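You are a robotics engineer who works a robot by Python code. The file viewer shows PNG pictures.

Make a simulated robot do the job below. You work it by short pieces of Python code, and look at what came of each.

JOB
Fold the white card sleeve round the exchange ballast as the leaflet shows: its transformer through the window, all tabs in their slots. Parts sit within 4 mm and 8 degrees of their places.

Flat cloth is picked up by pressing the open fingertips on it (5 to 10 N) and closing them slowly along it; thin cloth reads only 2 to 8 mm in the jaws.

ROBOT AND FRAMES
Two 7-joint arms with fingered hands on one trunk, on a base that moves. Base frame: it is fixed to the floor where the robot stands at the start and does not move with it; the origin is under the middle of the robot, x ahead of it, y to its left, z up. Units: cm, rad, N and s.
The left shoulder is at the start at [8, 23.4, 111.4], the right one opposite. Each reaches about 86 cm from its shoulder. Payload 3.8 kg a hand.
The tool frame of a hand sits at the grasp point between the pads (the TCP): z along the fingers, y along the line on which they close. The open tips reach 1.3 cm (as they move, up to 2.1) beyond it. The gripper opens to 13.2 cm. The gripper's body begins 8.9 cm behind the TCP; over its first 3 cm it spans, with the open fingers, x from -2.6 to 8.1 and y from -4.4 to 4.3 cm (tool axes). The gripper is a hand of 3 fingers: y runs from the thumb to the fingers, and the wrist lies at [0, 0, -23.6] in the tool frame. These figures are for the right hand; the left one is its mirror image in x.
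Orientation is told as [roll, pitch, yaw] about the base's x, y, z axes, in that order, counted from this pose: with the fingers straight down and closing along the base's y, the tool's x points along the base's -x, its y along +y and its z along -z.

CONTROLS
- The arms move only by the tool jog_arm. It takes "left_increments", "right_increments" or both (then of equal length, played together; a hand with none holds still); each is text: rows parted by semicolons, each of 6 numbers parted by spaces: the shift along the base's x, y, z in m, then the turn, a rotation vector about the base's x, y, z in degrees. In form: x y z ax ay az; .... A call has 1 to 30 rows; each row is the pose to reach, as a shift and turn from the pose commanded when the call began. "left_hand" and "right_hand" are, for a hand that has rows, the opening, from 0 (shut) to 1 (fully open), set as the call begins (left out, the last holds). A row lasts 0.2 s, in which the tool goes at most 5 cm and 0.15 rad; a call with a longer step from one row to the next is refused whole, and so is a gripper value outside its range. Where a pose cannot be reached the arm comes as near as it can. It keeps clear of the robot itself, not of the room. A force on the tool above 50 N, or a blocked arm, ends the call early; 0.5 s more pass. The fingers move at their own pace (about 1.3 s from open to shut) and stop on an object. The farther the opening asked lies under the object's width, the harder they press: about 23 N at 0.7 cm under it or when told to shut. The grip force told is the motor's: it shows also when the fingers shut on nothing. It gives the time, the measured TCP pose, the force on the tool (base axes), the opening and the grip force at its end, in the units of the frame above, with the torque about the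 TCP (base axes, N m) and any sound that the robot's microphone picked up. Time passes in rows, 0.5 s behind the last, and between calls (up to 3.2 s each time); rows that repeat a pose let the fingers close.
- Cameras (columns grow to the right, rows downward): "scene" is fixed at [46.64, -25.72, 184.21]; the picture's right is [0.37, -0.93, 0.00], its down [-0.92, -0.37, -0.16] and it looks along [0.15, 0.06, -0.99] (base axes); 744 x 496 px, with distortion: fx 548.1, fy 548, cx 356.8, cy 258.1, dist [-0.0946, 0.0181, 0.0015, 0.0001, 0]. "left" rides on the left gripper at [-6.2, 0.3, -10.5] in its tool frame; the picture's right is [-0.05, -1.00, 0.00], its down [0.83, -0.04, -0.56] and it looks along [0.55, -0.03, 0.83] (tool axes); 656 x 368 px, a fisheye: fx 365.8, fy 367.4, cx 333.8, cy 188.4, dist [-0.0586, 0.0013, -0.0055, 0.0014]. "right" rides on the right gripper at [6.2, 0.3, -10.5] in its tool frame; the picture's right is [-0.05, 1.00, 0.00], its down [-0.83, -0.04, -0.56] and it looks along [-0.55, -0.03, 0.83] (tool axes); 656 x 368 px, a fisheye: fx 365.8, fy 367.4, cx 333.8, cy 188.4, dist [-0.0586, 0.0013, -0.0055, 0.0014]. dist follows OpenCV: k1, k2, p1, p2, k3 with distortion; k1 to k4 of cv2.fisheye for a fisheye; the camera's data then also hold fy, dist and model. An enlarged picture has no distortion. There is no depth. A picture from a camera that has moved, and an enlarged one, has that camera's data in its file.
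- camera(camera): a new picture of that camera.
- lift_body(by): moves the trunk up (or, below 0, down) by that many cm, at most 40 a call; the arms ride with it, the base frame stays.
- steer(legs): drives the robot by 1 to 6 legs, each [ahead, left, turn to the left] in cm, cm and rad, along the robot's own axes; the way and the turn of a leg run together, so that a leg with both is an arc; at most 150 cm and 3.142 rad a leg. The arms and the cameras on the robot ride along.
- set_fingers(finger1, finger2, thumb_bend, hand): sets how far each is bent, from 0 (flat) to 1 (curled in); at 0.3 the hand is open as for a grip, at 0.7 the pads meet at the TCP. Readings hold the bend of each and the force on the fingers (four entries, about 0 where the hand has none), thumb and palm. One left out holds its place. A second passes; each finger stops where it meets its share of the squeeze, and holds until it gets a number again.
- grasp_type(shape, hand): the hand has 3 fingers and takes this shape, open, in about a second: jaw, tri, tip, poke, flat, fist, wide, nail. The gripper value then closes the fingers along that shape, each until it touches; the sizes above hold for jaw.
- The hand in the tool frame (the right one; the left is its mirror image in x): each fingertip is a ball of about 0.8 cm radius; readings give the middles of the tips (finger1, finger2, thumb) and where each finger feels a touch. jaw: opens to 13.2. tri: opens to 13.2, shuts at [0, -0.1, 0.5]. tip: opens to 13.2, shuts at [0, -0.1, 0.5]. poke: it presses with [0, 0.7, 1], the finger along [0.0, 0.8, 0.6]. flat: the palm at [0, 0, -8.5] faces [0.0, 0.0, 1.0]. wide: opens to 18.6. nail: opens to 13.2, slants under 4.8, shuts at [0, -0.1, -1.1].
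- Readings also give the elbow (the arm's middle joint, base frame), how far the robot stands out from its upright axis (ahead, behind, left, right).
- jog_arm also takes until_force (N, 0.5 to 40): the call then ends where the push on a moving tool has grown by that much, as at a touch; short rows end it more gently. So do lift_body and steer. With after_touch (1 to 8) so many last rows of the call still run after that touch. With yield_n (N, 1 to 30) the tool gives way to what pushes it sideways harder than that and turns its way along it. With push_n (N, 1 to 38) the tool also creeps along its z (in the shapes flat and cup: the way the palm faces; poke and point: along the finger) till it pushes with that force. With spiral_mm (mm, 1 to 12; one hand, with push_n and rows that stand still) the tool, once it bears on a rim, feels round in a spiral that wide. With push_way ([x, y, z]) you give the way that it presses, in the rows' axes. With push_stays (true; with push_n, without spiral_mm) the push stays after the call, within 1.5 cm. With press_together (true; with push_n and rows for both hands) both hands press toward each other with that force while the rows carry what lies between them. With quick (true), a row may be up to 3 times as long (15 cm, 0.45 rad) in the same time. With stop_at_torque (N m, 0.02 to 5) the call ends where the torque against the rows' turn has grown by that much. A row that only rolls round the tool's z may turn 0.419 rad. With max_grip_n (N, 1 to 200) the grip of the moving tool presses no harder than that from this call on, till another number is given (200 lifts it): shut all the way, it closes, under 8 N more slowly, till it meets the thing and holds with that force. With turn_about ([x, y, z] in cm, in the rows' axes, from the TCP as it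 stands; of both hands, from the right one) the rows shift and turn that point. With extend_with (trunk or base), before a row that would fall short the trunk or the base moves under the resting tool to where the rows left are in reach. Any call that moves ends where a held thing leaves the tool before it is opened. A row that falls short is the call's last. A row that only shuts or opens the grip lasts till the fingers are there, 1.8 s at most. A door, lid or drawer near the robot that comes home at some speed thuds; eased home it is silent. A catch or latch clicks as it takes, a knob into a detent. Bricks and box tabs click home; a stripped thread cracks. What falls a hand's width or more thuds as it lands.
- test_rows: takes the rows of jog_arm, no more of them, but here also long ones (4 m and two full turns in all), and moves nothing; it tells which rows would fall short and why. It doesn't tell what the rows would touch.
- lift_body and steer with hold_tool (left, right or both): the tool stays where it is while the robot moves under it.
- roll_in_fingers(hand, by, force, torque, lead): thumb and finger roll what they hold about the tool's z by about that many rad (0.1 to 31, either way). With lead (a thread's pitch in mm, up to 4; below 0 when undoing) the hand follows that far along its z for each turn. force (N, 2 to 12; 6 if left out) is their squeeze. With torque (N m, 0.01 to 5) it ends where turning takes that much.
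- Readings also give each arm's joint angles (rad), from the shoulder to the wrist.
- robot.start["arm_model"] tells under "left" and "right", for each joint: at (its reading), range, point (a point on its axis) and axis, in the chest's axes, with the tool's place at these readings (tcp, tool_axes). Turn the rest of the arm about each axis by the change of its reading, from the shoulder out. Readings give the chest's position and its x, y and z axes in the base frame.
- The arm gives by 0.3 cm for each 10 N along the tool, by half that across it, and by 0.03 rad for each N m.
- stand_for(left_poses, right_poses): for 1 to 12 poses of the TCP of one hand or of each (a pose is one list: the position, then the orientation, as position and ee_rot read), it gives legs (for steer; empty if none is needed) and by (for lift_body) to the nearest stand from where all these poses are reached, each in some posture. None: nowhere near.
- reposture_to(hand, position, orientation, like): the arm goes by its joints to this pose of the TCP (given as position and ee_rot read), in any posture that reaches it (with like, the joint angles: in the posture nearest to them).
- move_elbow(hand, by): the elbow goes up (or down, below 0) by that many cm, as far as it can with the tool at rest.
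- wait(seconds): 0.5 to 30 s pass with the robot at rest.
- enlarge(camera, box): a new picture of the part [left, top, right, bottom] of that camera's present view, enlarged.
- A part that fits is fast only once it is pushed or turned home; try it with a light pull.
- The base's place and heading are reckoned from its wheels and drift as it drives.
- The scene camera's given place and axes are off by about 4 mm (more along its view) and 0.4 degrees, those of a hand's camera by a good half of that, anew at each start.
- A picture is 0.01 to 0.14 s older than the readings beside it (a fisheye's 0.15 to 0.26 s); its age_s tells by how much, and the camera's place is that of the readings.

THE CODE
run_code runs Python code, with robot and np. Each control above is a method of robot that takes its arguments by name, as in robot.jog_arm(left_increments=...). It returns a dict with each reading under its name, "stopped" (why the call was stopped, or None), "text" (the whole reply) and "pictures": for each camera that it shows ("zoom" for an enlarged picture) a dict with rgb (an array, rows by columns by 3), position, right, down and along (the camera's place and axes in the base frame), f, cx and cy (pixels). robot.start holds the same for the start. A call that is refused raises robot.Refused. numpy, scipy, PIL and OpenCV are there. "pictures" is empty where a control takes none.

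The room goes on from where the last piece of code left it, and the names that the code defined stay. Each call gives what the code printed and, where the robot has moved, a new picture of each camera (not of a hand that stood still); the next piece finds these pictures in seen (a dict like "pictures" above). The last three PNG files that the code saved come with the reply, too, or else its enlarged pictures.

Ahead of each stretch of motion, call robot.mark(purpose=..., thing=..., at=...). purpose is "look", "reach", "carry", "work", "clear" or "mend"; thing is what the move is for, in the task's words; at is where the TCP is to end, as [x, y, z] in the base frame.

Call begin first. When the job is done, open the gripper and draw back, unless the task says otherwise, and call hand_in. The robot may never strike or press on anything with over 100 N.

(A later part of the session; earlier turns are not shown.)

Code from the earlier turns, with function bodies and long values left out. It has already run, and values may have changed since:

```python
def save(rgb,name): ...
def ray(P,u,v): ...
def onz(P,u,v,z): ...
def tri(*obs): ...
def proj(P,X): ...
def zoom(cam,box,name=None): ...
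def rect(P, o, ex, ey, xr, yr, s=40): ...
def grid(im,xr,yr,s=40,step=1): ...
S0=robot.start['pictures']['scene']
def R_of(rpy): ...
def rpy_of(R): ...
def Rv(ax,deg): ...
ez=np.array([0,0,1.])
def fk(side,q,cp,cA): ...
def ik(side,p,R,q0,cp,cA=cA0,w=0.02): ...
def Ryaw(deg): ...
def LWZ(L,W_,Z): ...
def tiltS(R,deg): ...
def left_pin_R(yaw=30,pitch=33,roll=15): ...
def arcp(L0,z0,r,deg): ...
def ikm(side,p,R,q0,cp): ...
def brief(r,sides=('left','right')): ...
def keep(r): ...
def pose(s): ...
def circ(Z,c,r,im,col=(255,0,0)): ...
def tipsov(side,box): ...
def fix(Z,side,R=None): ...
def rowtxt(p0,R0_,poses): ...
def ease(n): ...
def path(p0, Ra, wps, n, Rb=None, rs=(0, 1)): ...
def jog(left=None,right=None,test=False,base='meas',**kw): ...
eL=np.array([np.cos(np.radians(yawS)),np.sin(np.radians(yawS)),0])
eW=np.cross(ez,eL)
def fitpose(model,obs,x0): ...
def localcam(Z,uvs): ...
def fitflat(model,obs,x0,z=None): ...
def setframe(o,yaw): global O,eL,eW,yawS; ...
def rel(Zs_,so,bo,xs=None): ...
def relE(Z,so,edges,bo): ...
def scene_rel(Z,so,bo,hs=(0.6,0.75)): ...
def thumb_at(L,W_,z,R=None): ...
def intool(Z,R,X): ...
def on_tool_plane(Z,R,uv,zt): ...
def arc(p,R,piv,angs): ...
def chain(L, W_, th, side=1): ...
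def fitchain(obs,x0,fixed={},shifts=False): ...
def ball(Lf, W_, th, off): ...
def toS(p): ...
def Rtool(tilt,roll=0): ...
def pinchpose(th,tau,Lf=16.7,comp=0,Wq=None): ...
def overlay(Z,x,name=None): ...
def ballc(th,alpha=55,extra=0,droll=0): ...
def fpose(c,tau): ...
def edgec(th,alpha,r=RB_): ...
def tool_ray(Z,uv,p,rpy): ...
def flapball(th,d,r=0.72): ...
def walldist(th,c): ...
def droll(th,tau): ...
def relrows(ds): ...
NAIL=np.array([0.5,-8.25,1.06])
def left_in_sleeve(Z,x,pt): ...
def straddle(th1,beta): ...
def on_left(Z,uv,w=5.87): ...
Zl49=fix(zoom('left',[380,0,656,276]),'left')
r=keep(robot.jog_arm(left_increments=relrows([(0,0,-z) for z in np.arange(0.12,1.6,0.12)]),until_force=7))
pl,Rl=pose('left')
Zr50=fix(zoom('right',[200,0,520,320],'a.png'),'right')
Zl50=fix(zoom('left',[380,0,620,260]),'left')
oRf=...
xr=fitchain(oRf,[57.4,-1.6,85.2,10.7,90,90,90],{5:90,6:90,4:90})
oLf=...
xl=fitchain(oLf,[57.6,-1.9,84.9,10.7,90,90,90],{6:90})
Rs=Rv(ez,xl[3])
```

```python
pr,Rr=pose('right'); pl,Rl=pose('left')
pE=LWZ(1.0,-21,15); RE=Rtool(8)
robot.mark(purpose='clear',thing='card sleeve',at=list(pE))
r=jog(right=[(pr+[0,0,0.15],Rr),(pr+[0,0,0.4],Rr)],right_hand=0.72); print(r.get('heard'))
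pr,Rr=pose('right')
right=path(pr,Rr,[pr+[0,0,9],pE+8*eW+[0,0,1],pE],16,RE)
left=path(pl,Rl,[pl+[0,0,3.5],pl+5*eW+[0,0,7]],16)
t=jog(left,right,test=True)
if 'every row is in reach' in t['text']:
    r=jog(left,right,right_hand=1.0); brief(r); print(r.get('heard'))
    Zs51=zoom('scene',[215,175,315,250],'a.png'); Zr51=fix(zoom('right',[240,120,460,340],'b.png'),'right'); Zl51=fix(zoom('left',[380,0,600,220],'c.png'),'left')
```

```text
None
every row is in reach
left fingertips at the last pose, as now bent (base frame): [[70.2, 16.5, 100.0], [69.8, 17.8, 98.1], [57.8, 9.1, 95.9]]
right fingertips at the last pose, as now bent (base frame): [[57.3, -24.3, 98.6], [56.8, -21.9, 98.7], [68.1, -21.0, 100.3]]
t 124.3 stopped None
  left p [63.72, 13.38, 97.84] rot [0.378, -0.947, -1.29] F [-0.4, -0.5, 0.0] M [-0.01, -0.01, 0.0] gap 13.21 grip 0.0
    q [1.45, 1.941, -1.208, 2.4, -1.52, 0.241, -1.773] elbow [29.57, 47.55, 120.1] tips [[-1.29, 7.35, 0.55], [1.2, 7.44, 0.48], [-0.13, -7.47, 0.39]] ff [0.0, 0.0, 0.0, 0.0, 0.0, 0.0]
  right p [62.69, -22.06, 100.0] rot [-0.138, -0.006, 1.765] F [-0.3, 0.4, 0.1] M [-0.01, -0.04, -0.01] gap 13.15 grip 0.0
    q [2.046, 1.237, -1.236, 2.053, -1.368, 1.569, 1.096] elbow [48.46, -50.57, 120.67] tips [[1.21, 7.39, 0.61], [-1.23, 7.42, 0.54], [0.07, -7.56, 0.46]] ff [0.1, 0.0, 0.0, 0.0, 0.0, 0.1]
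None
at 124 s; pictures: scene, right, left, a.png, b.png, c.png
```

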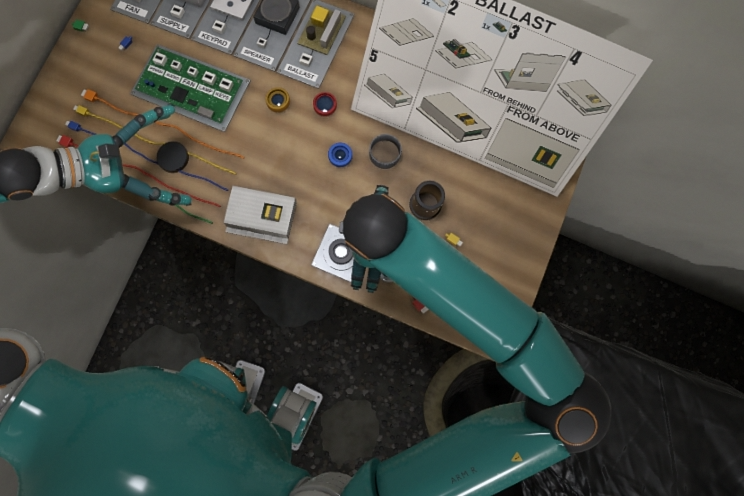

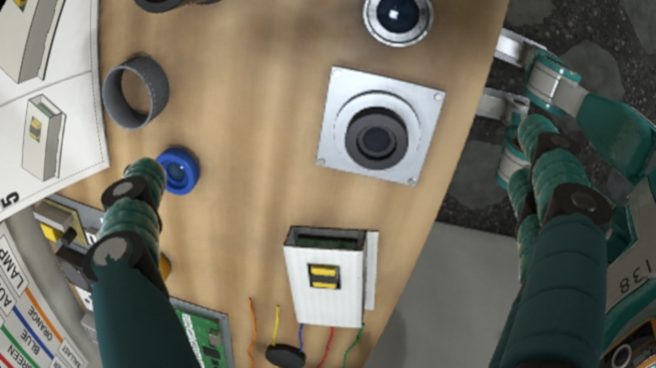

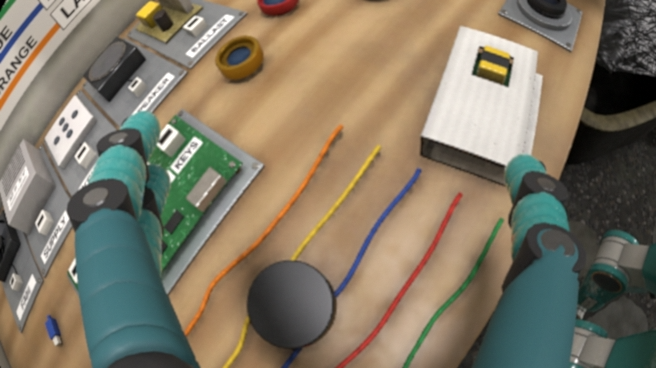

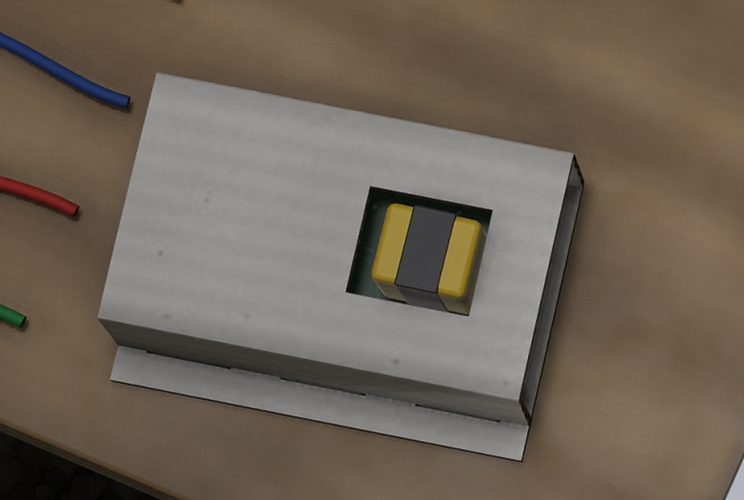

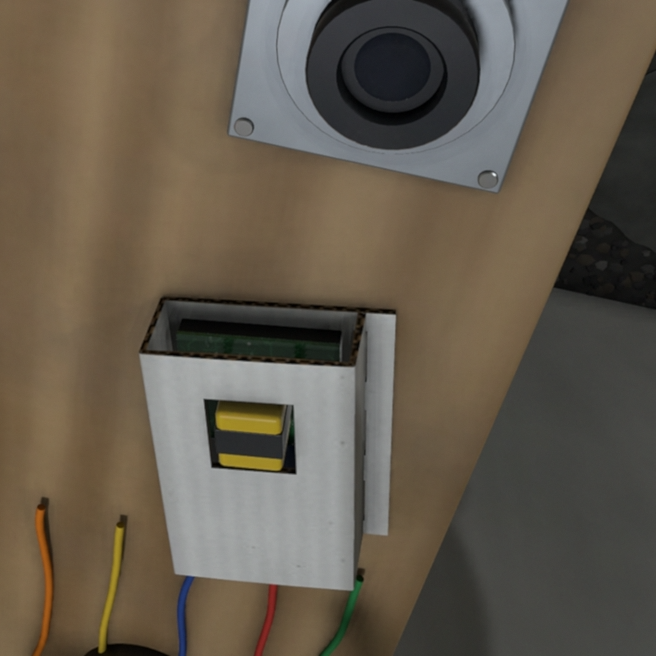

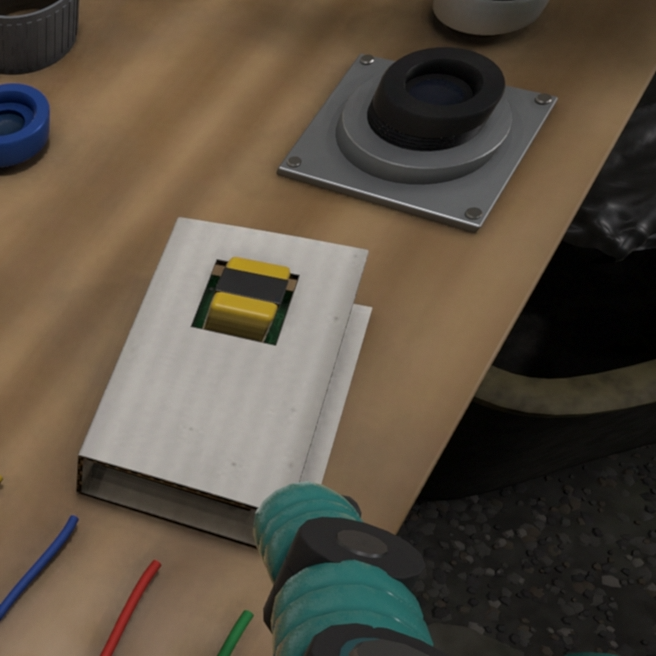

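```python
oS=[(Zs51,'NL',(110,380)),(Zs51,'NR',(522,459))]+[(Zs51,(10.82,5.87),(156,73),-1),(Zs51,(10.82,-5.87),(574,153),-1),(Zs51,(17.68,5.87),(98,318),-1),(Zs51,(17.68,-5.87),(519,400),-1),(Zs51,'wNL',(370,186),-1),(Zs51,'wNR',(493,210),-1),(Zs51,'wFR',(469,316),-1),(Zs51,'wFL',(346,292),-1),(Zs51,'FL',(118,345),-1),(Zs51,'FR',(527,423),-1)]
x=fitchain(oS,[57.8,-1.25,85.44,10.8,90,90,90],{2:85.44}); Rs=Rv(ez,x[3])
P=np.array([Rs.T@(onz(Zs51,*uv,85.44+3.1)-x[:3]) for uv in [(414,206),(456,213),(437,293),(395,284)]]); print('transformer',P.mean(0),'turn',np.degrees(np.arctan2(*(P[0]+P[1]-P[2]-P[3])[[1,0]])),'window',chain(14.235,-2.345,x[4:7],-1))
S1=robot.camera(camera='scene')['pictures']['scene']
a=S0['rgb'][0:370,0:600]; b=S1['rgb'][0:370,0:600]; save(np.vstack([a,b]),'a.png')
print('plate corner moved',np.linalg.norm(onz(S0,312,263,85.4)-onz(S1,312,264,85.4)))
zoom('scene',[300,210,390,290],'b.png');
```

```text
[57.86 -1.22 85.45 10.74 88.75 92.67 86.64] 2.7
transformer [ 4.69 -2.58  3.09] turn -0.7084740617673637 window [ 4.7  -2.35  2.63]
plate corner moved 0.1844550065008498
at 124 s; pictures: a.png, b.png
```

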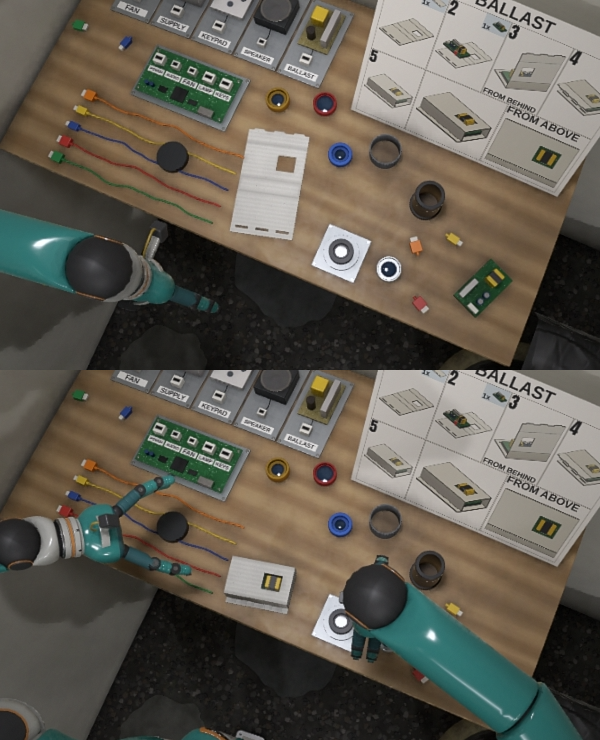

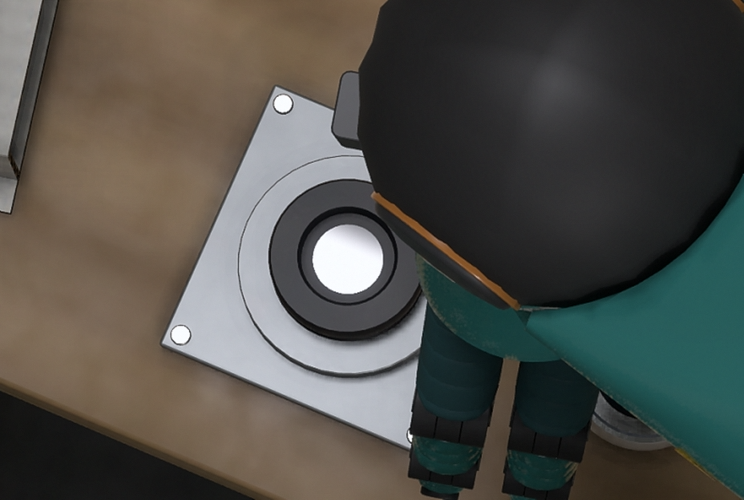

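Request:
hand_in()

```text
Handed in.
```

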